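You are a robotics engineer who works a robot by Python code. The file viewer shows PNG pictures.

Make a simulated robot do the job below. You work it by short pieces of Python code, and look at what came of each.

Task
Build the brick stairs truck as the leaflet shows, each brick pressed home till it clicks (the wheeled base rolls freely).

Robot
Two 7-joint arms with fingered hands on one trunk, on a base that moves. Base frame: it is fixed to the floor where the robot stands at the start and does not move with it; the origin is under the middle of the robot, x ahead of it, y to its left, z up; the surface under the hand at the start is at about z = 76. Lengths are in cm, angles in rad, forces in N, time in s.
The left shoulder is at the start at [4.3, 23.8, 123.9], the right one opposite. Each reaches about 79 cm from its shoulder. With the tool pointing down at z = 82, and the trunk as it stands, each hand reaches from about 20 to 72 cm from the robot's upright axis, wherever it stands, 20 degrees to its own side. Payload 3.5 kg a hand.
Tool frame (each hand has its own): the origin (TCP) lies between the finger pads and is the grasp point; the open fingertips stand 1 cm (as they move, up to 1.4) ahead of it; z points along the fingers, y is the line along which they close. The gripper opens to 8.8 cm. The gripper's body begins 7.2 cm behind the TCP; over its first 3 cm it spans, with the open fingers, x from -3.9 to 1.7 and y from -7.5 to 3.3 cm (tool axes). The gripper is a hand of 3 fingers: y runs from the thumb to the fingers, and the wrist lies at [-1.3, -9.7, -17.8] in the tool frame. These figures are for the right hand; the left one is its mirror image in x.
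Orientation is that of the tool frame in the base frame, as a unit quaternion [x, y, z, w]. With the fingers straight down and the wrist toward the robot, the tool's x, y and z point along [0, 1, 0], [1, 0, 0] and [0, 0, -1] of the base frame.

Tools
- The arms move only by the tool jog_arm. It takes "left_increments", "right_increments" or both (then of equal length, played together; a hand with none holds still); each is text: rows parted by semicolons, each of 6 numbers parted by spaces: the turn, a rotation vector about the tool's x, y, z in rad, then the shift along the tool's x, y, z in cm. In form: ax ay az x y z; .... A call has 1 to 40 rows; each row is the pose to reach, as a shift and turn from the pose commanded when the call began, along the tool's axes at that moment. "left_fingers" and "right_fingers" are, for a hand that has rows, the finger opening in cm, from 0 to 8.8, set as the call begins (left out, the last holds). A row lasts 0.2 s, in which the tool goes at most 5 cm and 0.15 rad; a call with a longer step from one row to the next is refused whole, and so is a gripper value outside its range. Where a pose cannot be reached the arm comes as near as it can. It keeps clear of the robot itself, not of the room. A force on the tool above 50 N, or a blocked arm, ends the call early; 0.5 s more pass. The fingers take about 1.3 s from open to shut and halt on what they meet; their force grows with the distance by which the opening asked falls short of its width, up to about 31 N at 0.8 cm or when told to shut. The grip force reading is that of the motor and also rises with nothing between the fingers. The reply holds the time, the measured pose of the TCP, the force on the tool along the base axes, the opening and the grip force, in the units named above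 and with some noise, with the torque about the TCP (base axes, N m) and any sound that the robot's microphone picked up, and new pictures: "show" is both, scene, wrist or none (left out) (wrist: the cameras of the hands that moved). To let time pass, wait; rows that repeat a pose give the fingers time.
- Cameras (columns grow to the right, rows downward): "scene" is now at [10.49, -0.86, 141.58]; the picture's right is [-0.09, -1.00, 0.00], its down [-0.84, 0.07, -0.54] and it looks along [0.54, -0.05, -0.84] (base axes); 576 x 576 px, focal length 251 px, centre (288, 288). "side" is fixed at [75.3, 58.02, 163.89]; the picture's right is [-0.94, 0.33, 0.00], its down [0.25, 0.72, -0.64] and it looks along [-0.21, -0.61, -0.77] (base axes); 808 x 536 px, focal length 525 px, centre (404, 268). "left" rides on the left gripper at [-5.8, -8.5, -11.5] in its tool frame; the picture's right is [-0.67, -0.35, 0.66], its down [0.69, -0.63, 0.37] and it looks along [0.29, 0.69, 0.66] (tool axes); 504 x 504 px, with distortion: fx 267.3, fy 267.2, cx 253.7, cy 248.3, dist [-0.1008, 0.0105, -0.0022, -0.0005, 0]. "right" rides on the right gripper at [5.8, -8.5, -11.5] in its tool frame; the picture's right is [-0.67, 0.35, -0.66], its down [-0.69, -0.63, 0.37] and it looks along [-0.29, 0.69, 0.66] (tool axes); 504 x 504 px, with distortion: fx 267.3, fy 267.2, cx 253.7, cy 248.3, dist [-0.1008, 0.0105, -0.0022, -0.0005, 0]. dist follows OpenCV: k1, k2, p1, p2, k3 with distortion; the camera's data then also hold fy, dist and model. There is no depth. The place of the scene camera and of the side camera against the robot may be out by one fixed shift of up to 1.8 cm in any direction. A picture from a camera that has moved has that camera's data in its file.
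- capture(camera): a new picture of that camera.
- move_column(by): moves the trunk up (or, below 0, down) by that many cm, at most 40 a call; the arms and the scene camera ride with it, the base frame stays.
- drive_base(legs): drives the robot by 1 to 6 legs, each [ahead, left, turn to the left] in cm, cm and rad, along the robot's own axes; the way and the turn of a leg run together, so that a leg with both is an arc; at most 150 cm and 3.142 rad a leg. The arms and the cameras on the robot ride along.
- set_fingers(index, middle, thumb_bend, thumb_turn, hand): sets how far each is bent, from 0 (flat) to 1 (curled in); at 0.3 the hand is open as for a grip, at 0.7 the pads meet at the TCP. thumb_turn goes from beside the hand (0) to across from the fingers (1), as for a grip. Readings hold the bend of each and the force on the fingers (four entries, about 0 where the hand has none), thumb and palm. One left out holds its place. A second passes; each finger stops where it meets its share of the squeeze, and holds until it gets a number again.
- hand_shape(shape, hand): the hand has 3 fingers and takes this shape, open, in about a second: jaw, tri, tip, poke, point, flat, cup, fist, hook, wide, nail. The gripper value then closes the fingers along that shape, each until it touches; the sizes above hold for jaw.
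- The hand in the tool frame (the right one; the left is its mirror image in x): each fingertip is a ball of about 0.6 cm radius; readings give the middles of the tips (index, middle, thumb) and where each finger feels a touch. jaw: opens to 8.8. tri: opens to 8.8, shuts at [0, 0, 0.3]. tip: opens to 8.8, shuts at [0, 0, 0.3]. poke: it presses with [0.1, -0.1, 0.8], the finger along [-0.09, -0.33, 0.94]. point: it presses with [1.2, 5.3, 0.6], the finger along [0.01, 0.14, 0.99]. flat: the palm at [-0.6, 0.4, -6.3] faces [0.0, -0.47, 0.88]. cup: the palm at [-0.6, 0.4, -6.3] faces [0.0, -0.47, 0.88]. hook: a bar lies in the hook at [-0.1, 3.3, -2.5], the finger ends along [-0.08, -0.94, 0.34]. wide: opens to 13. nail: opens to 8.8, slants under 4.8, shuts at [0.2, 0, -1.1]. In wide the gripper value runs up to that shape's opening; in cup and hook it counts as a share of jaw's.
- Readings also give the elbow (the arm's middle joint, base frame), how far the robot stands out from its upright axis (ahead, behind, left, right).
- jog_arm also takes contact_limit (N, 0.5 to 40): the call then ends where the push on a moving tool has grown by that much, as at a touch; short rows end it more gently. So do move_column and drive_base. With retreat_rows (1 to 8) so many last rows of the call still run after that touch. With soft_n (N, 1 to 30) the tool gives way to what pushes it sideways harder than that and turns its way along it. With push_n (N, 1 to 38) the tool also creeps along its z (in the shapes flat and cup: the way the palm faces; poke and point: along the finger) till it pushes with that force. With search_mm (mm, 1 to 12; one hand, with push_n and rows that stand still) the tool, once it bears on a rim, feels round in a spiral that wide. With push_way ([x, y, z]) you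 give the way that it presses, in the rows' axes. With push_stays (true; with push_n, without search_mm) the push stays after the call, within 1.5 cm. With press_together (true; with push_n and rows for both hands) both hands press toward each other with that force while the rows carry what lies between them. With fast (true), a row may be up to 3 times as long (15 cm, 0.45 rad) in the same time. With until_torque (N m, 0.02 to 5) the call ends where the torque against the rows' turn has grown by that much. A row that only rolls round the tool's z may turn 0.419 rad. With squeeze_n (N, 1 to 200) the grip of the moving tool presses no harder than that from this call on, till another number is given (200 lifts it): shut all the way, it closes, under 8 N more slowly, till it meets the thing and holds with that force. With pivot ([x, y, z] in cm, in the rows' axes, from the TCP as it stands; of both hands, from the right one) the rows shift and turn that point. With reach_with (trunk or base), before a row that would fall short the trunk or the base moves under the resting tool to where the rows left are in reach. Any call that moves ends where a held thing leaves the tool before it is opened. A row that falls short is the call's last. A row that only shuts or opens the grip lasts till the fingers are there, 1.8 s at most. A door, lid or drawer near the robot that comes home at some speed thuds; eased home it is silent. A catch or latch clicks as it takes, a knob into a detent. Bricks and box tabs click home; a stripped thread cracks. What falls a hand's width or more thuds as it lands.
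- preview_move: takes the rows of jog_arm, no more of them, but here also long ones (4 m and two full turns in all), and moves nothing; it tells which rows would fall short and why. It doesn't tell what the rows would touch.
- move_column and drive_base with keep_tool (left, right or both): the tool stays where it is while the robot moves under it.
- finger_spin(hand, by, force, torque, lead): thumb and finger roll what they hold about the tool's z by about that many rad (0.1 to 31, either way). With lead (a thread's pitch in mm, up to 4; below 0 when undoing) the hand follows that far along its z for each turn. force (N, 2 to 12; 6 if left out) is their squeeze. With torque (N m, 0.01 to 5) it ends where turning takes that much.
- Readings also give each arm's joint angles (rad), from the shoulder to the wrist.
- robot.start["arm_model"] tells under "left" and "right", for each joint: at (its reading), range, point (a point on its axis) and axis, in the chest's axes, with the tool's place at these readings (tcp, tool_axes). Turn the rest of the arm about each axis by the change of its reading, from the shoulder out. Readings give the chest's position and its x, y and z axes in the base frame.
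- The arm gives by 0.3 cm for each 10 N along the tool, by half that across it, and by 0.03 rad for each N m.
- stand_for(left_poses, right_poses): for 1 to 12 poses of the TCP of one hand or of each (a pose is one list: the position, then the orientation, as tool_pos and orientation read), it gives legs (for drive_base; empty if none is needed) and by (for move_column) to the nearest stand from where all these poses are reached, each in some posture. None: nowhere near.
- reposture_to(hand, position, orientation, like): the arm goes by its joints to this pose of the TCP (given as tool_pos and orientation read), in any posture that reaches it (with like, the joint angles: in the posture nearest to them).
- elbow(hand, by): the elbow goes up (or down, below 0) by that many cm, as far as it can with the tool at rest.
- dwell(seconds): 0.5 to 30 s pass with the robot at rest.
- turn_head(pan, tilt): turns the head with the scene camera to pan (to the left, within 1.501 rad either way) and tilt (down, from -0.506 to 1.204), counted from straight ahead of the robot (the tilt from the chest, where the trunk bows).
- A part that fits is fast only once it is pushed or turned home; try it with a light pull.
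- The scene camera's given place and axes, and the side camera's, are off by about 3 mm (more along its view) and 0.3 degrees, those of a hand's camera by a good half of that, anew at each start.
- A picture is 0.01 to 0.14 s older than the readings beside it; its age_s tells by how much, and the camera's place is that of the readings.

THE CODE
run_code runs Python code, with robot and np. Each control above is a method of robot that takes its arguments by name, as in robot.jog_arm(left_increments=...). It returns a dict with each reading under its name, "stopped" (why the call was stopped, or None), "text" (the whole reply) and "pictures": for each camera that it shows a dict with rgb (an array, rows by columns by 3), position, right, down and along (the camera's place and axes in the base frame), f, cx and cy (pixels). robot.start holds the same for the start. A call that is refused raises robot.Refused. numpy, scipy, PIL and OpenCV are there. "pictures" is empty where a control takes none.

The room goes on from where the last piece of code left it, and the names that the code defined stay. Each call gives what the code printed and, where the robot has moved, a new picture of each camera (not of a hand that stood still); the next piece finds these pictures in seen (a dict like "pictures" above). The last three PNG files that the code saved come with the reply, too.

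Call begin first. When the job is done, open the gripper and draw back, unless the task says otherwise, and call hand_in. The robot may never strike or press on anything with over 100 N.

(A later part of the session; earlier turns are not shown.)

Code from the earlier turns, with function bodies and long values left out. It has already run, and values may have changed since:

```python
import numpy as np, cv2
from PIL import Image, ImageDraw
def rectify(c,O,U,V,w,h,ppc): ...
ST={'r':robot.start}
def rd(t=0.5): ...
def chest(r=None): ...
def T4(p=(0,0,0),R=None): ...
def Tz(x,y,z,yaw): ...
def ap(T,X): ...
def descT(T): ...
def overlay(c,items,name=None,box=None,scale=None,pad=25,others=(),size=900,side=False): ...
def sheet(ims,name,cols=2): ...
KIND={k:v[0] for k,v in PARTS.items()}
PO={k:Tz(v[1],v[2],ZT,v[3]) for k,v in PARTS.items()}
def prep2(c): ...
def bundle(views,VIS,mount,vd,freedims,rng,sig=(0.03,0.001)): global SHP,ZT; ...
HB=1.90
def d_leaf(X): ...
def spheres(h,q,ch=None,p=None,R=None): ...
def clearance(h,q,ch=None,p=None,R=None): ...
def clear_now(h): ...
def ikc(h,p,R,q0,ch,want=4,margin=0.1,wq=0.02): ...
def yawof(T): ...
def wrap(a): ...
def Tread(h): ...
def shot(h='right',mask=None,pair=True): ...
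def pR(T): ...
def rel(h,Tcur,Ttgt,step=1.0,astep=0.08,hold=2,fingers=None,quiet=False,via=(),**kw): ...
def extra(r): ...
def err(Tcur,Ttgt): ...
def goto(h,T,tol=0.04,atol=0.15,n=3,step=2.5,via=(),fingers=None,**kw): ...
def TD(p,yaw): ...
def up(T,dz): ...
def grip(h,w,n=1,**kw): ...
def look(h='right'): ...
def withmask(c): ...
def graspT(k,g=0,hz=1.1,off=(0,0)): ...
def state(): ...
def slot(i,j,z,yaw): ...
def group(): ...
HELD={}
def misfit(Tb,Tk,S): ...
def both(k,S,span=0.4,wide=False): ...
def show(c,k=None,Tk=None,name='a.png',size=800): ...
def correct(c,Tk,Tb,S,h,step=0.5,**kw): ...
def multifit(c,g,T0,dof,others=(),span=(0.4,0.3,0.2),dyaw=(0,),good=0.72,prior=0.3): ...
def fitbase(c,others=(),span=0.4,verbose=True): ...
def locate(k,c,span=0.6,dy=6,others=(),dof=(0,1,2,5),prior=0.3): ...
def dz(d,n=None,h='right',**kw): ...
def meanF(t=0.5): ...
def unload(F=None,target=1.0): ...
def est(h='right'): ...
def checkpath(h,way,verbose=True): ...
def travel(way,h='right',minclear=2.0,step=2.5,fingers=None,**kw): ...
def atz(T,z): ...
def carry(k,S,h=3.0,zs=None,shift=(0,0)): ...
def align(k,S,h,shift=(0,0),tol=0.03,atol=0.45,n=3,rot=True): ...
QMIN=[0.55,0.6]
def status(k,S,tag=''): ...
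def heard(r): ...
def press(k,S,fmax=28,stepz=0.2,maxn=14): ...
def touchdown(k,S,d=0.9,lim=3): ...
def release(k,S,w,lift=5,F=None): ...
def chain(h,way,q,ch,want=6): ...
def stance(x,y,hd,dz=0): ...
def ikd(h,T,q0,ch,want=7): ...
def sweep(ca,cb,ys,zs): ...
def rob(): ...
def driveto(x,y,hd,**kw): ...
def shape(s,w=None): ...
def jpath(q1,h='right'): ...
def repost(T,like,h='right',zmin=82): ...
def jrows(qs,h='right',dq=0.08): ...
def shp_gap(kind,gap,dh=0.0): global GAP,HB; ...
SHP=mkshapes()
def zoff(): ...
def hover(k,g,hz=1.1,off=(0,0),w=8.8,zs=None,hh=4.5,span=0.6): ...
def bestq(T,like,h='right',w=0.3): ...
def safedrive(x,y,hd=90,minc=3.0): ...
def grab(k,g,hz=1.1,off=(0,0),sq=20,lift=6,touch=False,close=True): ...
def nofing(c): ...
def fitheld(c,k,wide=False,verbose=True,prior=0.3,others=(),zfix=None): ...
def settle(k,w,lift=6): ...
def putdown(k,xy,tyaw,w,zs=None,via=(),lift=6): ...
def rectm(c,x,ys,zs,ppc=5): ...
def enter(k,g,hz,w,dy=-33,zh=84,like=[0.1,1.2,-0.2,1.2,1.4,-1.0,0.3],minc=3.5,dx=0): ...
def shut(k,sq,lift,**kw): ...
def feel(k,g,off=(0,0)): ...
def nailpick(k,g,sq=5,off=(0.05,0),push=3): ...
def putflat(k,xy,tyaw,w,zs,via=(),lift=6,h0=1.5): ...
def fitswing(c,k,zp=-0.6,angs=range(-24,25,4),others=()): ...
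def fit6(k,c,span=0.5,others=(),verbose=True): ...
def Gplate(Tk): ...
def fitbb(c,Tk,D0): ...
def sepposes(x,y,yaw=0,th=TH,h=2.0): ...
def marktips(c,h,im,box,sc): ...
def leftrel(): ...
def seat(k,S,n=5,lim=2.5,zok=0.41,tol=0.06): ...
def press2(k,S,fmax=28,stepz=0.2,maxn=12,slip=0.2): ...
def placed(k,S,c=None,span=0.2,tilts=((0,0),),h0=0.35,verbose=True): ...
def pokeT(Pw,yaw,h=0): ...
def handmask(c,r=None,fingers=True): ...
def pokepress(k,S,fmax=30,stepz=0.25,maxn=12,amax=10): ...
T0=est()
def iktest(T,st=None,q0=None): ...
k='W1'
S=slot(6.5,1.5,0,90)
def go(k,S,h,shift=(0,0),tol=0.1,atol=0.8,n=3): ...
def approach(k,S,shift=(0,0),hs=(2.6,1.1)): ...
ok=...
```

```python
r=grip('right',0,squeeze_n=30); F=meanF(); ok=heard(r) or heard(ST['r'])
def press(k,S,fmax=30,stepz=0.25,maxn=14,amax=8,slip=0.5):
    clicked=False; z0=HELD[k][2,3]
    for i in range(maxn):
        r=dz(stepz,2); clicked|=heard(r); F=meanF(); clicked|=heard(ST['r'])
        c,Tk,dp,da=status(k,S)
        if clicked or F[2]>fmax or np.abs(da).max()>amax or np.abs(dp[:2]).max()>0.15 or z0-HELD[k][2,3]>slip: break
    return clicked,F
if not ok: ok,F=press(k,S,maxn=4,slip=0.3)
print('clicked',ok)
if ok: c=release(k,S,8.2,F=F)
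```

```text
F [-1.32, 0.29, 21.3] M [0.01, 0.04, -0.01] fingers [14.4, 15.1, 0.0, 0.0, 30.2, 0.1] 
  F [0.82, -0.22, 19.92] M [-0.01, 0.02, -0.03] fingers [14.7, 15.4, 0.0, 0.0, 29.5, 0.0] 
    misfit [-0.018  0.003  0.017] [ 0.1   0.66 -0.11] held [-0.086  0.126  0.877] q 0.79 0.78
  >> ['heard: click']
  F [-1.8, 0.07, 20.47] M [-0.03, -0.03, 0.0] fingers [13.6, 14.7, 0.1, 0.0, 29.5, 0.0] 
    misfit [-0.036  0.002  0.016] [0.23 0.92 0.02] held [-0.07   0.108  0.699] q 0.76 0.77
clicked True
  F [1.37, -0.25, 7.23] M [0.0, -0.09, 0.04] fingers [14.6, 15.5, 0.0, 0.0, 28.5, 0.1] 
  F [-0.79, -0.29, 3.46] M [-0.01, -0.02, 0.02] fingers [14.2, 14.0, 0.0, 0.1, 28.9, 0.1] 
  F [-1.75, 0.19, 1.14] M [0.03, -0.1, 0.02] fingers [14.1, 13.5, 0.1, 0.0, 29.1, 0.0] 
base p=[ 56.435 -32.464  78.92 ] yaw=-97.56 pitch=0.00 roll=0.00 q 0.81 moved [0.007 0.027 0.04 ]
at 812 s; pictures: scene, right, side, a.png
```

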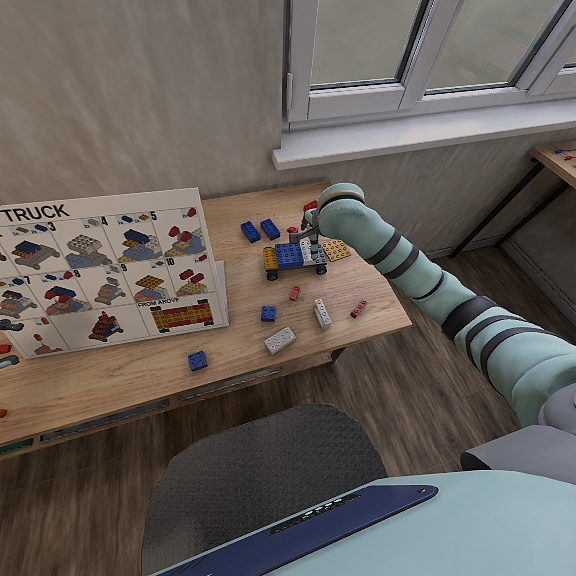

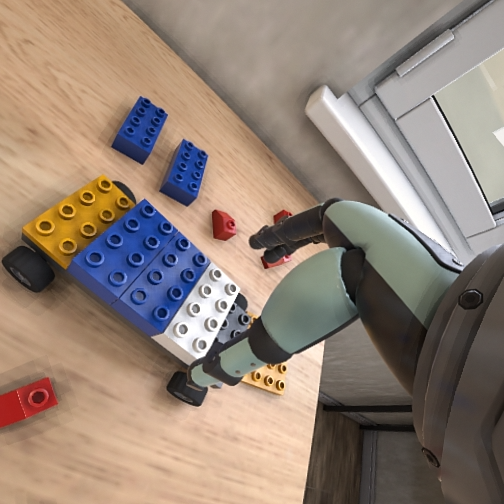

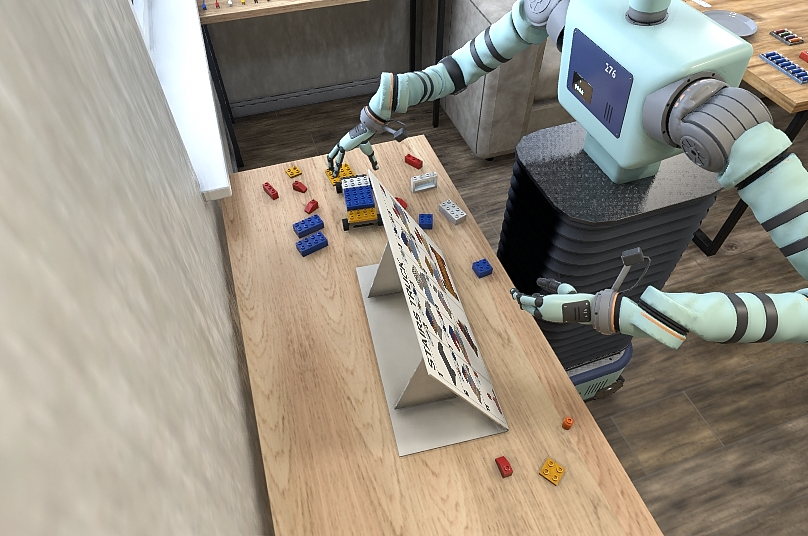

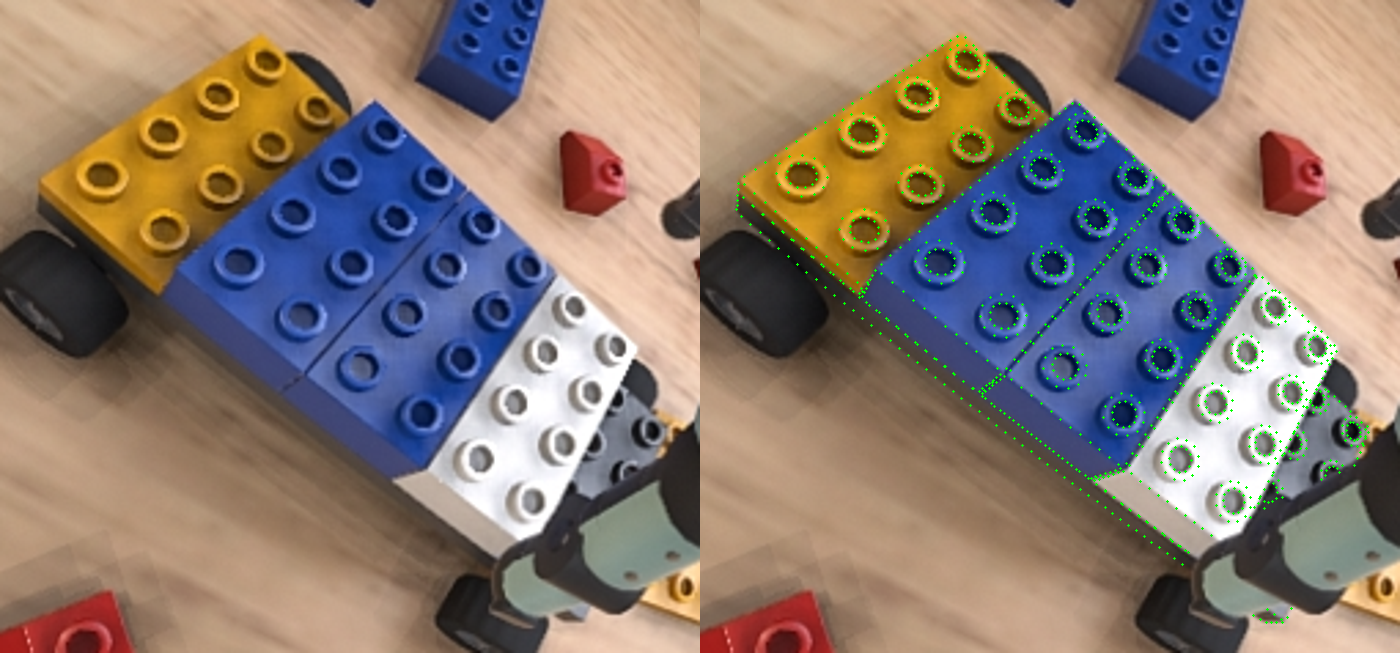

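```python
T0=est(); travel([atz(T0,88),TD((50,-37,88),20),TD((49,-37,84),20)])
c=look(); fitbase(c,span=0.5)
Tb=PO['base']
# side view of the truck rectified on the wheels' outer plane
ims=[]
for yl in (-5.0,):
    im=rectify(c,ap(Tb,[-10,yl,3]),Tb[:3,0],-Tb[:3,2],20,7,60); im=Image.fromarray(im); d=ImageDraw.Draw(im)
    for xx in (-6.4,6.4): d.line([((xx+10)*60,0),((xx+10)*60,420)],fill=(0,255,0))
    for zz in (0,-3.05): d.line([(0,(3-zz)*60),(1200,(3-zz)*60)],fill=(0,255,0))
    ims.append(im)
sheet(ims,'a.png',1)
```

```text
path: leaflet 13.6 wall 28.2 table 14.8 ikerr 0.00 q [ 0.36  0.79 -0.31  2.1   1.11 -1.55  0.82]
travel -> [48.92, -37.03, 84.06] F [-0.3, 0.1, -0.1] q [ 0.36  0.78 -0.3   2.11  1.11 -1.58  0.83] clear [20.8, 16.0, 35.2, 16.9] 
base p=[ 56.347 -32.405  78.859] yaw=-97.50 pitch=0.00 roll=0.00 q 0.75 moved [-0.088  0.06  -0.06 ]
at 815 s; pictures: scene, right, side, a.png
```

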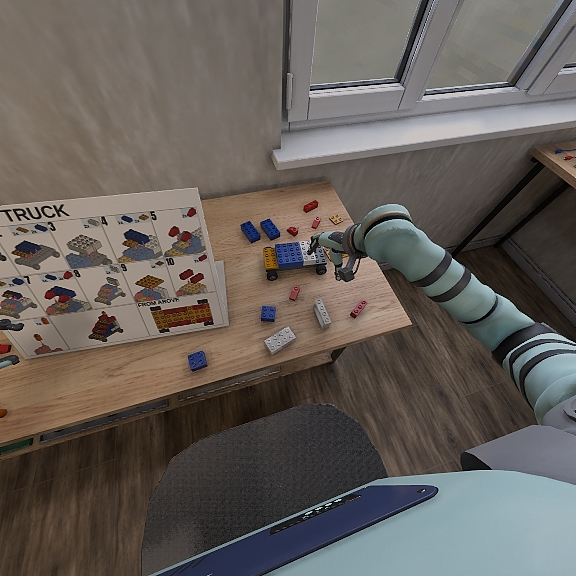

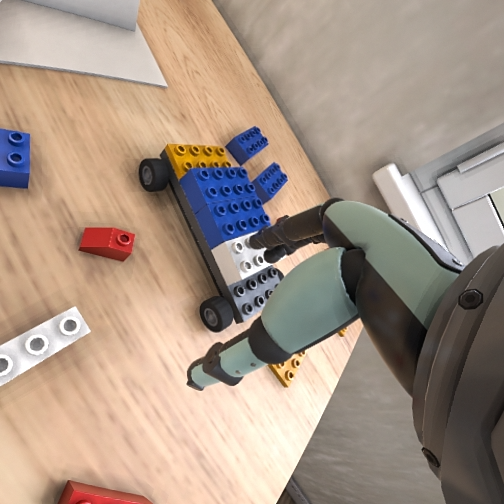

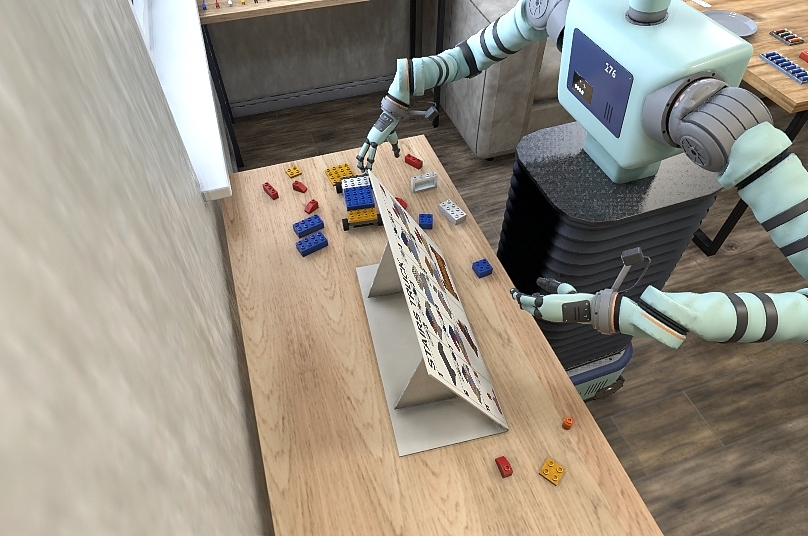

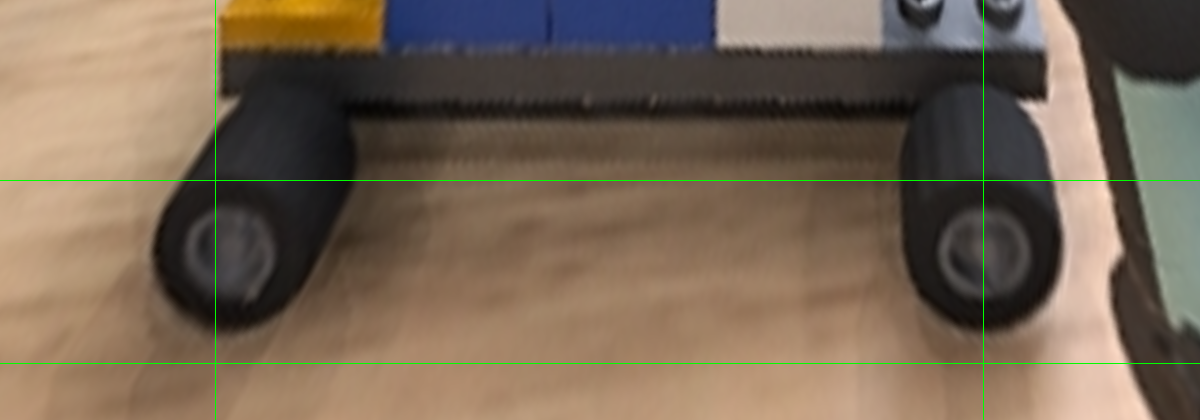

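```python
k='W2'; PO[k]=PO[k]@Tz(0,0,0,180); print(descT(PO[k]))
c=hover(k,0,hz=1.45,off=(0.25,0),w=8.0,zs=87)
c=grab(k,0,hz=1.45,off=(0.25,0),sq=25,lift=6)
```

```text
p=[ 36.338 -22.746  75.847] yaw=106.46 pitch=0.00 roll=0.00
path: leaflet 11.0 wall 35.3 table 14.3 ikerr 0.00 q [ 0.55  0.69 -0.64  2.07  1.84 -1.71 -0.3 ]
travel -> [36.01, -22.74, 82.24] F [-0.2, -0.9, 0.3] q [ 0.55  0.69 -0.63  2.09  1.84 -1.72 -0.28] clear [11.1, 16.0, 43.9, 14.4] 
W2 p=[ 36.374 -22.609  75.847] yaw=106.29 pitch=0.00 roll=0.00 q 0.81 moved [0.037 0.137 0.   ] -0.18
W2 p=[ 36.374 -22.609  75.847] yaw=106.29 pitch=0.00 roll=0.00 q 0.81 moved [-0. -0.  0.] 0.00
W2 p=[ 36.36  -22.572  75.847] yaw=106.22 pitch=0.00 roll=0.00 q 0.78 moved [-0.015  0.037  0.   ] -0.07
W2 p=[ 36.364 -22.685  75.847] yaw=106.34 pitch=0.00 roll=0.00 q 0.73 moved [ 0.004 -0.113  0.   ] 0.12
W2 p=[ 36.328 -22.733  75.847] yaw=106.27 pitch=0.00 roll=0.00 q 0.59 moved [-0.036 -0.047  0.   ] -0.07
W2 p=[ 36.27  -22.675  75.847] yaw=106.43 pitch=0.00 roll=0.00 q 0.56 moved [-0.058  0.057  0.   ] 0.16
z samples [77.57 77.63 77.52 77.58 77.53 77.52] tcp above table 1.71 off (array([-0.003, -0.023,  0.087]), array([0.195, 0.271, 0.467]))
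grip 0 5.74 [11.4, 12.3, 0.0, 0.1, 23.5, 0.0] [[0.69, 3.29, 0.44], [-0.66, 3.3, 0.21], [-0.03, -3.07, 0.27]] [0.06, 0.2, 0.6] [[0.72, 3.57, 0.35], [-0.71, 3.62, 0.29], [-0.02, -3.37, 0.3]]
W2 p=[ 36.222 -22.575  75.847] yaw=106.33 pitch=0.00 roll=0.00 q 0.61 moved [-0.049  0.1    0.   ] -0.10
  in tool [-0.212  0.092  1.713]
held W2 in tool [-0.316  0.206  1.841] up [ 0.023 -0.011 -1.   ] change [ 0.113 -0.105 -0.128] [-1.52 -0.36  0.24] q 0.72
at 828 s; pictures: scene, right, side, h.png
```

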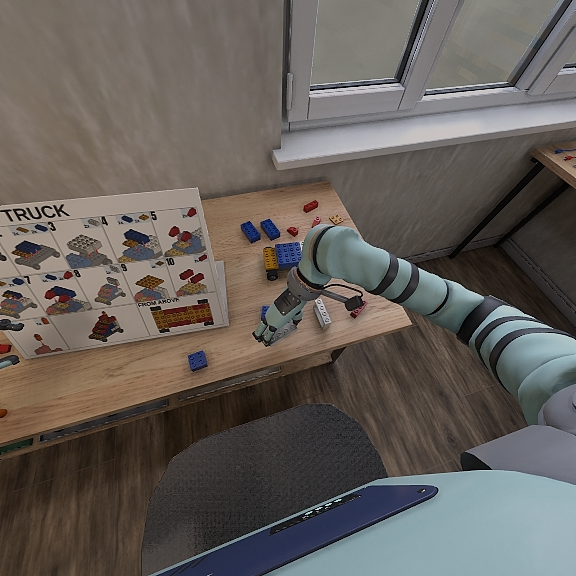

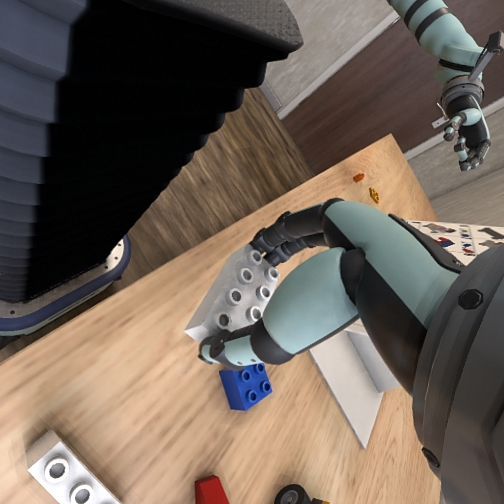

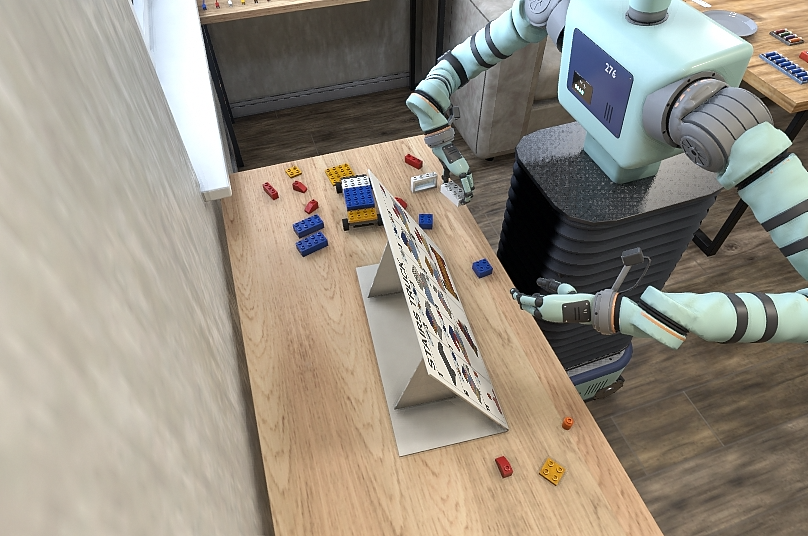

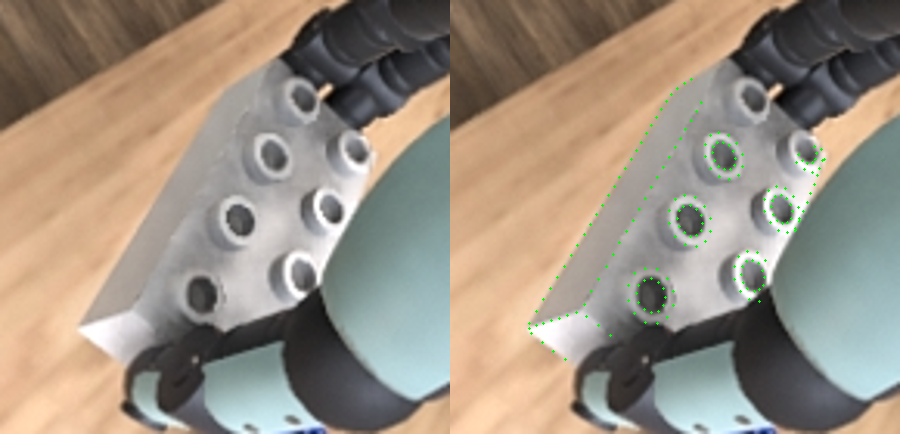

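```python
S=slot(8.5,1.5,0,90)
T0=est(); travel([atz(T0,87),TD((48,-38,87),50)])
c,Tk,Tb=carry(k,S,3.0,shift=(0.3,0))
approach(k,S,(0.3,0)); ok=seat(k,S,n=4); print('seated',ok)
c=look(); show(c,k,c['tool']@HELD[k],size=700)
```

```text
path: leaflet 12.1 wall 37.3 table 15.7 ikerr 0.00 q [ 0.4   0.88 -0.19  2.01  1.61 -1.54  0.19]
travel -> [48.16, -38.08, 87.22] F [-0.8, -0.1, 0.0] q [ 0.41  0.93 -0.22  2.02  1.62 -1.49  0.19] clear [19.9, 16.0, 37.1, 19.6] 
path: leaflet 16.5 wall 28.7 table 13.5 ikerr 0.00 q [ 0.5   0.59 -0.28  1.89  0.89 -1.79  1.23]
travel -> [55.33, -38.65, 83.73] F [0.1, 0.1, 0.5] q [ 0.53  0.69 -0.38  1.91  0.93 -1.76  1.34] clear [16.3, 18.0, 28.7, 15.0] 
held W2 in tool [-0.301  0.19   1.82 ] up [ 0.02  -0.009 -1.   ] change [-0.016  0.015  0.021] [ 0.15  0.16 -0.05] q 0.77
base p=[ 56.298 -32.602  78.907] yaw=-97.48 pitch=0.00 roll=0.00 q 0.78 moved [-0.048 -0.197  0.047]
  misfit [ 0.056 -0.152  2.948] [-0.04 -0.23 -0.19]
  go [-0.243 -0.151  2.948] [-0.02 -0.27 -0.18] q 0.78 0.78
  go [0.055 0.019 2.615] [ 0.05  0.37 -0.07] q 0.77 0.81
  go [0.145 0.018 2.617] [ 0.06  0.35 -0.08] q 0.79 0.81
  go [ 0.02  -0.01   0.985] [-0.22 -0.46 -0.24] q 0.82 0.80
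  go [ 0.231 -0.009  0.983] [-0.21 -0.46 -0.23] q 0.81 0.80
  go [-0.051  0.068  0.788] [-0.32  0.09  0.3 ] q 0.76 0.80
  go [-0.015  0.033  0.739] [ 0.22  0.09 -0.28] q 0.77 0.80
  >> ["stopped in row 9 (right hand): the force on the tool changed by as much as was asked; the commanded pose now lies on the row's line, as far along as the tool got"]
  F [0.94, 0.13, 1.62] M [-0.05, 0.03, 0.02] fingers [12.5, 12.0, 0.0, 0.1, 23.4, 0.0] 
   seat misfit [-0.041 -0.025  0.385] [0.36 0.33 0.08] held [-0.33   0.165  1.783] q 0.75 0.79
seated True
at 842 s; pictures: scene, right, side, a.png
```

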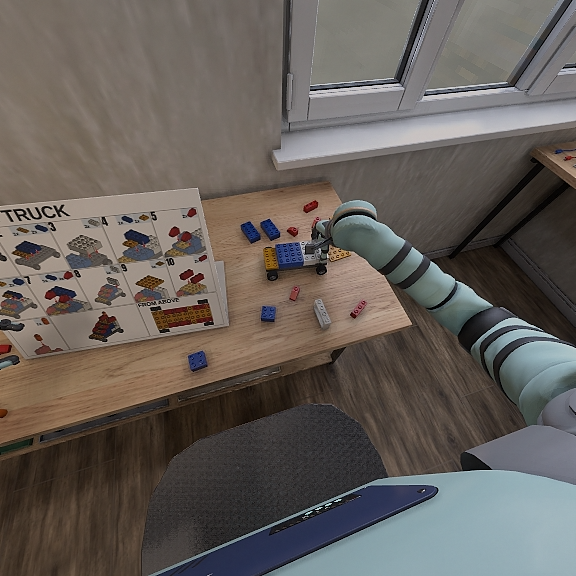

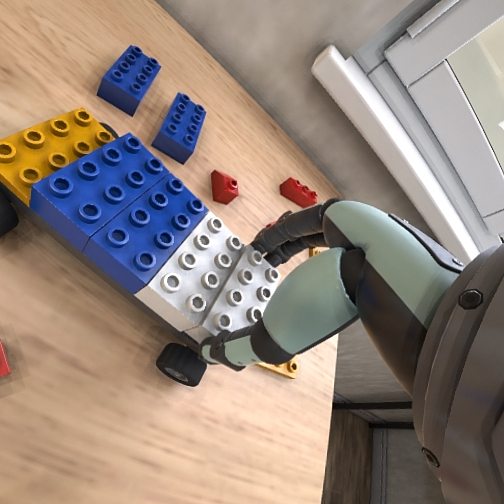

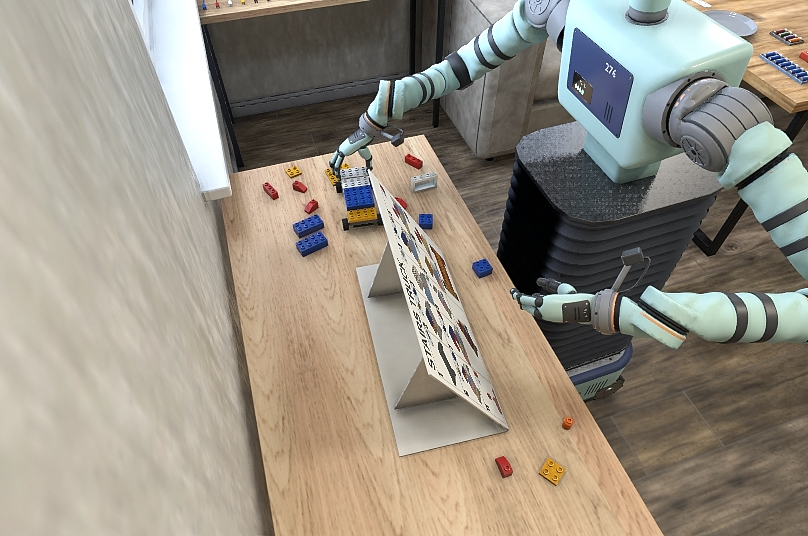

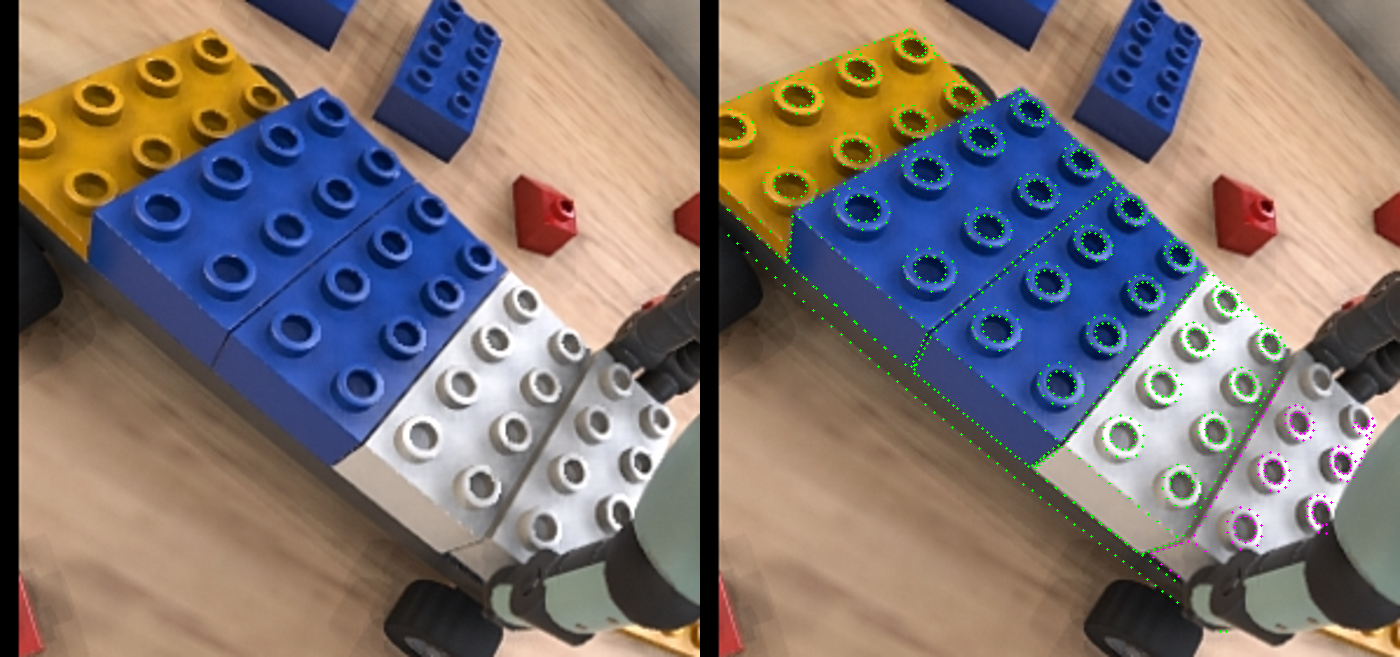

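```python
def press(k,S,fmax=30,stepz=0.25,maxn=14,amax=8,slip=0.7):
    clicked=False; z0=HELD[k][2,3]
    for i in range(maxn):
        r=dz(stepz,2); clicked|=heard(r); F=meanF(); clicked|=heard(ST['r'])
        c,Tk,dp,da=status(k,S)
        if clicked or F[2]>fmax or np.abs(da).max()>amax or np.abs(dp[:2]).max()>0.15 or z0-HELD[k][2,3]>slip or ST['qb']<0.62: break
    return clicked,F
grip('right',0,squeeze_n=31); meanF()
ok,F=press(k,S,stepz=0.3); print('clicked',ok)
if ok: c=release(k,S,8.2,F=F)
else: c=look(); show(c,k,c['tool']@HELD[k],size=700)
```

```text
F [0.33, 0.49, 1.24] M [0.0, 0.0, 0.05] fingers [15.3, 15.0, 0.0, 0.0, 29.8, 0.0] 
  F [0.37, -0.05, 5.82] M [-0.01, 0.0, 0.03] fingers [15.3, 15.1, 0.1, 0.0, 29.8, 0.0] 
    misfit [ 0.    -0.015  0.356] [ 0.14 -0.61 -0.16] held [-0.346  0.191  1.753] q 0.76 0.80
  F [0.61, -0.51, 11.1] M [0.0, -0.01, 0.02] fingers [15.2, 15.3, 0.0, 0.0, 29.6, 0.1] 
    misfit [-0.027 -0.037  0.359] [-0.01 -0.42 -0.13] held [-0.323  0.179  1.693] q 0.78 0.80
  F [-0.58, 0.18, 16.32] M [0.01, -0.03, 0.06] fingers [14.0, 14.9, 0.0, 0.0, 29.9, 0.0] 
    misfit [-0.035 -0.026  0.328] [ 0.21 -0.31 -0.12] held [-0.32   0.162  1.655] q 0.79 0.80
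  F [0.85, -0.22, 20.45] M [0.02, 0.04, 0.07] fingers [14.7, 15.8, 0.0, 0.0, 29.7, 0.1] 
    misfit [ 0.009 -0.019  0.303] [ 0.18 -1.53 -0.22] held [-0.371  0.172  1.626] q 0.73 0.80
  F [1.22, 0.2, 20.54] M [-0.02, -0.04, 0.03] fingers [14.9, 16.0, 0.1, 0.0, 29.5, 0.1] 
    misfit [ 0.092  0.098 -0.044] [ 1.04 -1.7   0.12] held [-0.449  0.303  1.738] q 0.73 0.81
  >> ['heard: click']
  F [2.1, -0.08, 25.69] M [-0.01, -0.01, 0.03] fingers [15.2, 16.4, 0.0, 0.0, 29.8, 0.1] 
    misfit [ 0.049  0.084 -0.077] [ 0.69 -0.42  0.19] held [-0.399  0.281  1.663] q 0.77 0.82
clicked True
  F [1.23, -0.17, 5.88] M [0.0, -0.02, 0.06] fingers [15.2, 15.8, 0.0, 0.0, 30.0, 0.1] 
  F [0.92, -0.16, 3.3] M [-0.05, -0.06, 0.05] fingers [15.2, 15.4, 0.0, 0.1, 29.5, 0.0] 
  F [1.38, -0.38, 3.92] M [-0.02, -0.03, 0.03] fingers [15.3, 15.4, 0.0, 0.0, 29.6, 0.0] 
base p=[ 56.289 -32.579  79.004] yaw=-98.18 pitch=0.00 roll=0.00 q 0.78 moved [-0.061 -0.108  0.058]
at 861 s; pictures: scene, right, side, a.png
```

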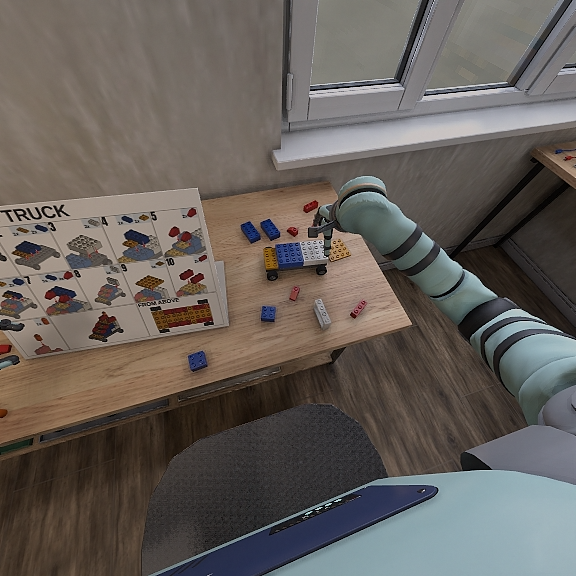

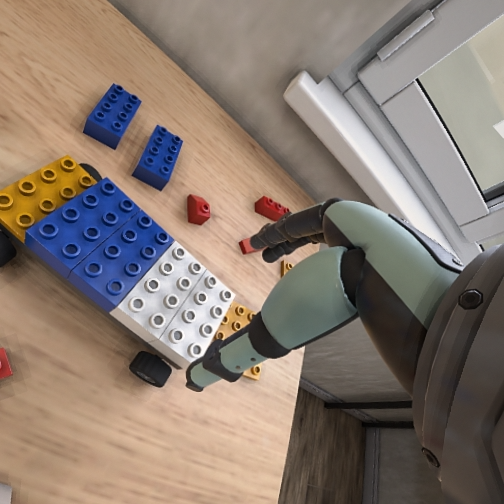

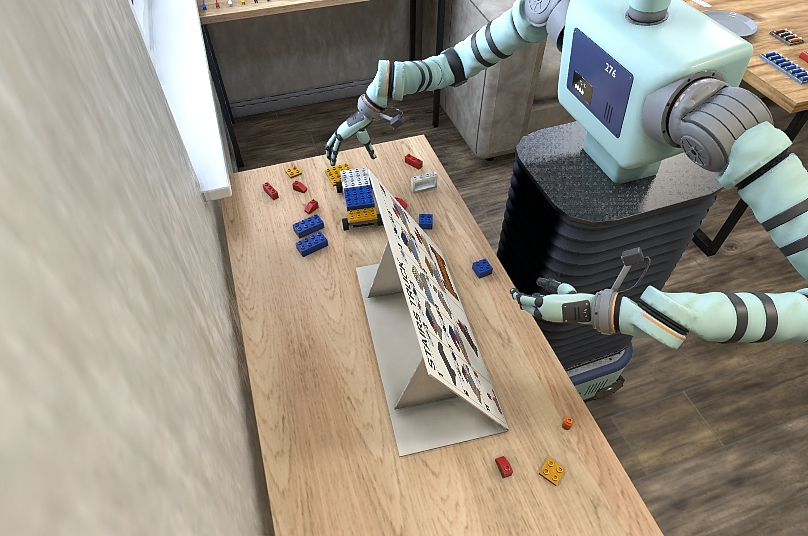

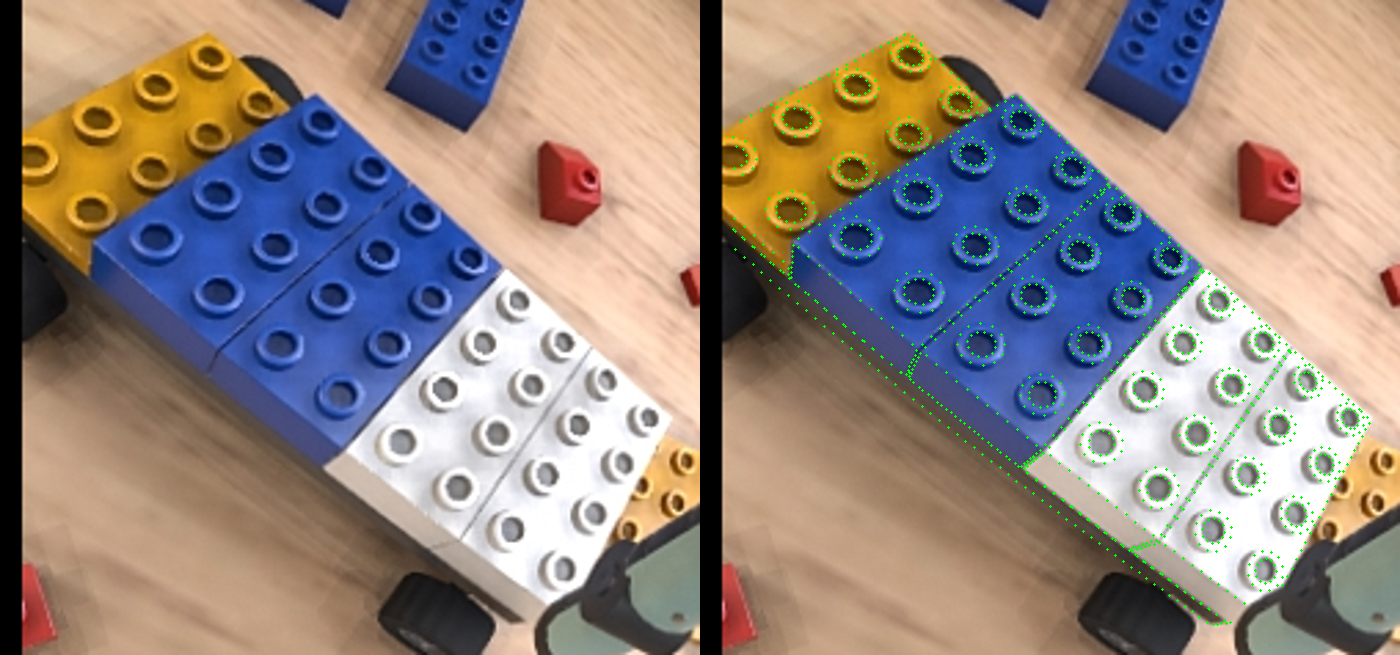

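```python
T0=est(); travel([atz(T0,87)]); shape('nail',4.2)
k='YPa'; iktest(graspT(k,0,0)); 
SA=slot(2.5,1.5,HB,180); iktest(TD((PO['base']@SA)[:3,3],82))
safedrive(7,-15,0)
c=hover(k,0,hz=0.0,off=(0.05,0),w=4.2,zs=86)
```

```text
path: leaflet 16.7 wall 28.7 table 16.3 ikerr 0.00 q [ 0.56  0.7  -0.33  1.95  1.01 -1.86  1.36]
travel -> [55.27, -38.73, 87.13] F [0.5, 0.5, -0.1] q [ 0.56  0.7  -0.33  1.96  1.02 -1.87  1.37] clear [16.8, 18.0, 28.8, 16.5] 
   None yaw 14 [ 0.85  0.58 -0.19  0.78  1.15 -1.04 -0.12] e 0.00 leaf 31.2 wall 15.5
   None yaw 82 [ 0.99  0.81 -0.92  1.34  2.02 -1.22 -0.63] e 0.00 leaf 12.8 wall 27.1
drive clear leaflet 7.2 wall 25.1
robot [6.93, -14.77, -0.001] R [59.22, -39.66, 86.98] L [44.1, 14.64, 96.05] None []
path: leaflet 16.6 wall 15.5 table 12.4 ikerr 0.00 q [ 0.69  0.7  -0.21  1.22  1.18 -1.24  0.21]
travel -> [68.65, -50.04, 80.9] F [0.2, 0.2, -0.1] q [ 0.7   0.76 -0.28  1.25  1.21 -1.21  0.25] clear [30.4, 18.0, 15.4, 13.8] 
YPa p=[ 68.695 -50.155  75.847] yaw=14.22 pitch=0.00 roll=0.00 q 0.85 moved [ 0.09  -0.012  0.   ] -0.05
at 868 s; pictures: scene, right, left, side, h.png
```

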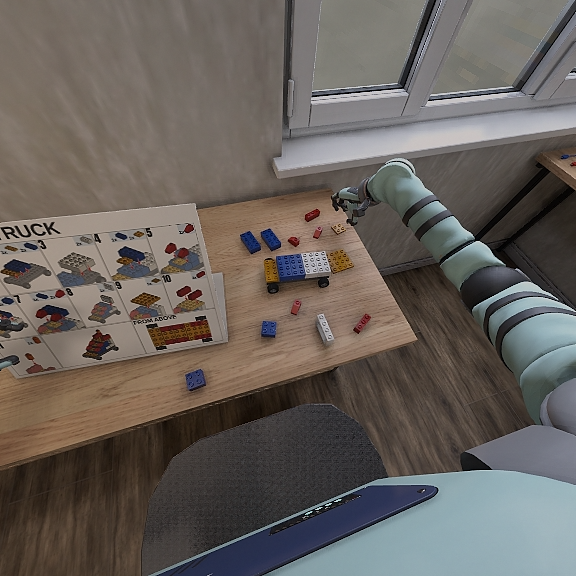

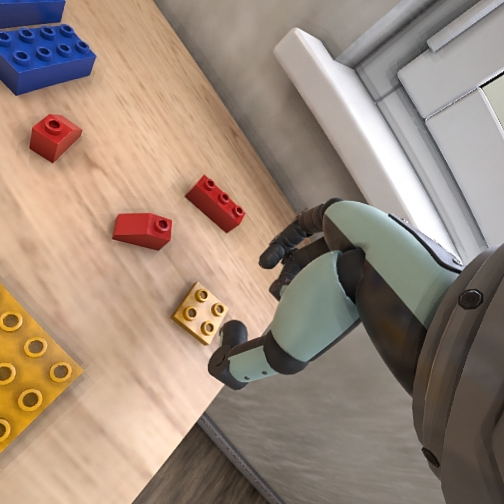

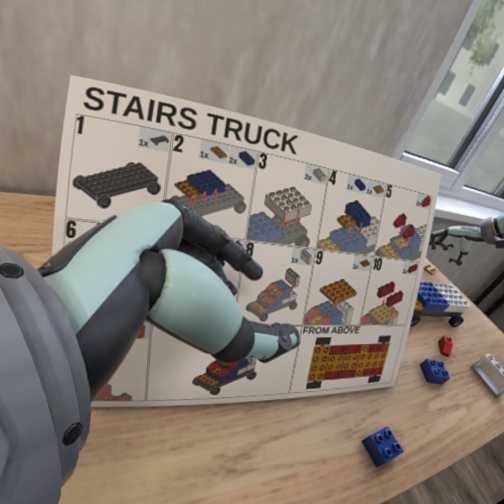

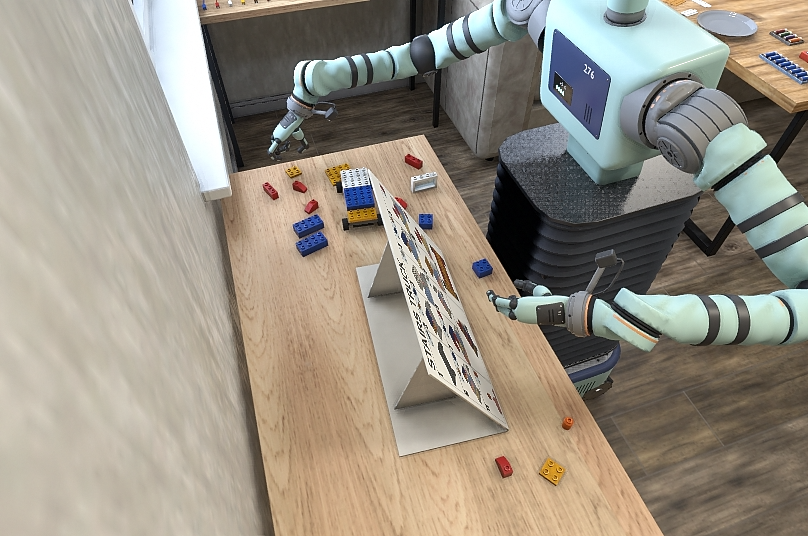

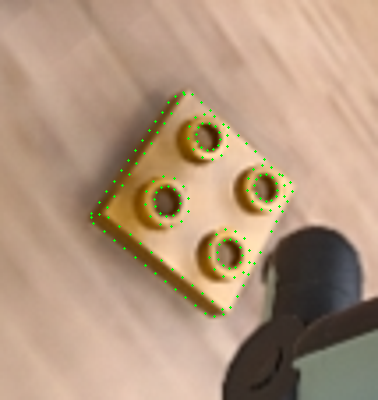

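```python
ok=nailpick(k,0); print(ok)
for i in range(2):
    r=rd(3); c=look(); Tk=fitheld(c,k); print(r['right_width'],r['right_finger forces'],r.get('right_touch'),r['right_fingertips'])
overlay(c,[(SHP[KIND[k]],Tk)],'b.png',size=600,pad=30,side=True)
```

```text
YPa p=[ 68.695 -50.156  75.847] yaw=14.21 pitch=0.00 roll=0.00 q 0.84 moved [-0. -0.  0.] -0.01
YPa p=[ 68.586 -50.179  75.847] yaw=14.45 pitch=0.00 roll=0.00 q 0.83 moved [-0.109 -0.023  0.   ] 0.24
YPa p=[ 68.558 -50.227  75.847] yaw=14.38 pitch=0.00 roll=0.00 q 0.81 moved [-0.028 -0.048  0.   ] -0.07
YPa p=[ 68.578 -50.14   75.847] yaw=14.21 pitch=0.00 roll=0.00 q 0.76 moved [0.02  0.086 0.   ] -0.16
z samples [76.14 76.15 75.97 76.06 76.09 76.16] tcp above table 0.25 off (array([-0.069,  0.017,  0.103]), array([-0.229,  0.11 , -0.299]))
  >> ["stopped in row 11 (right hand): the force on the tool changed by as much as was asked; the commanded pose now lies on the row's line, as far along as the tool got"]
  F [0.3, 0.53, 2.32] M [0.04, -0.09, 0.02] fingers [2.5, 0.1, 0.0, 0.0, 0.0, 0.1] 
  F [0.32, 0.56, 2.29] M [0.0, -0.05, 0.02] fingers [2.5, 0.1, 0.0, 0.1, 0.1, 0.0] 
[[-0.02, 2.69, -1.03], [-0.72, -0.25, -3.93], [0.04, -2.69, -1.15]] [[0.28, 2.45, -0.34], None, None] -0.2972473092783474
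grip 0 2.67 [8.2, 0.0, 0.0, 0.1, 6.8, 0.0] [[0.14, 1.49, -0.85], None, [0.0, -1.69, -0.9]] [-1.13, -0.68, 3.99] [[0.12, 1.89, -1.12], [-0.76, -0.27, -4.7], [0.02, -2.21, -1.02]]
YPa p=[ 68.336 -50.256  75.7  ] yaw=15.56 pitch=0.00 roll=0.00 q 0.79 moved [-0.242 -0.116 -0.147] 1.34
  in tool [-0.024 -0.084 -0.222]
  F [-0.12, -0.32, 0.28] M [0.02, 0.01, 0.01] fingers [4.4, 0.0, 0.1, 0.0, 4.2, 0.0] 
held YPa in tool [-0.06  -0.141  0.072] up [ 0.135  0.026 -0.991] change [-0.057 -0.035 -0.295] [-7.58  1.39 -0.69] q 0.76
lifted 0.25 [[-0.19, 1.46, -0.54], None, [-0.19, -1.64, -0.5]] 2.55
False
held YPa in tool [-0.025 -0.169  0.036] up [ 0.133  0.016 -0.991] change [-0.029  0.03   0.04 ] [ 0.11 -0.59  0.32] q 0.72
2.58 [4.7, 0.0, 0.1, 0.1, 4.8, 0.0] [[-0.27, 1.54, -0.62], None, [-0.22, -1.72, -0.49]] [[0.17, 1.85, -0.98], [-0.78, -0.23, -4.82], [0.16, -2.07, -1.09]]
held YPa in tool [-0.048 -0.139  0.07 ] up [ 0.137  0.012 -0.991] change [ 0.03  -0.019 -0.036] [-0.24 -0.22 -0.07] q 0.78
2.58 [4.6, 0.1, 0.1, 0.1, 4.8, 0.1] [[-0.19, 1.5, -0.57], None, [-0.17, -1.63, -0.51]] [[0.17, 1.85, -0.98], [-0.78, -0.23, -4.82], [0.16, -2.07, -1.09]]
at 887 s; pictures: scene, right, side, a.png, b.png
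```

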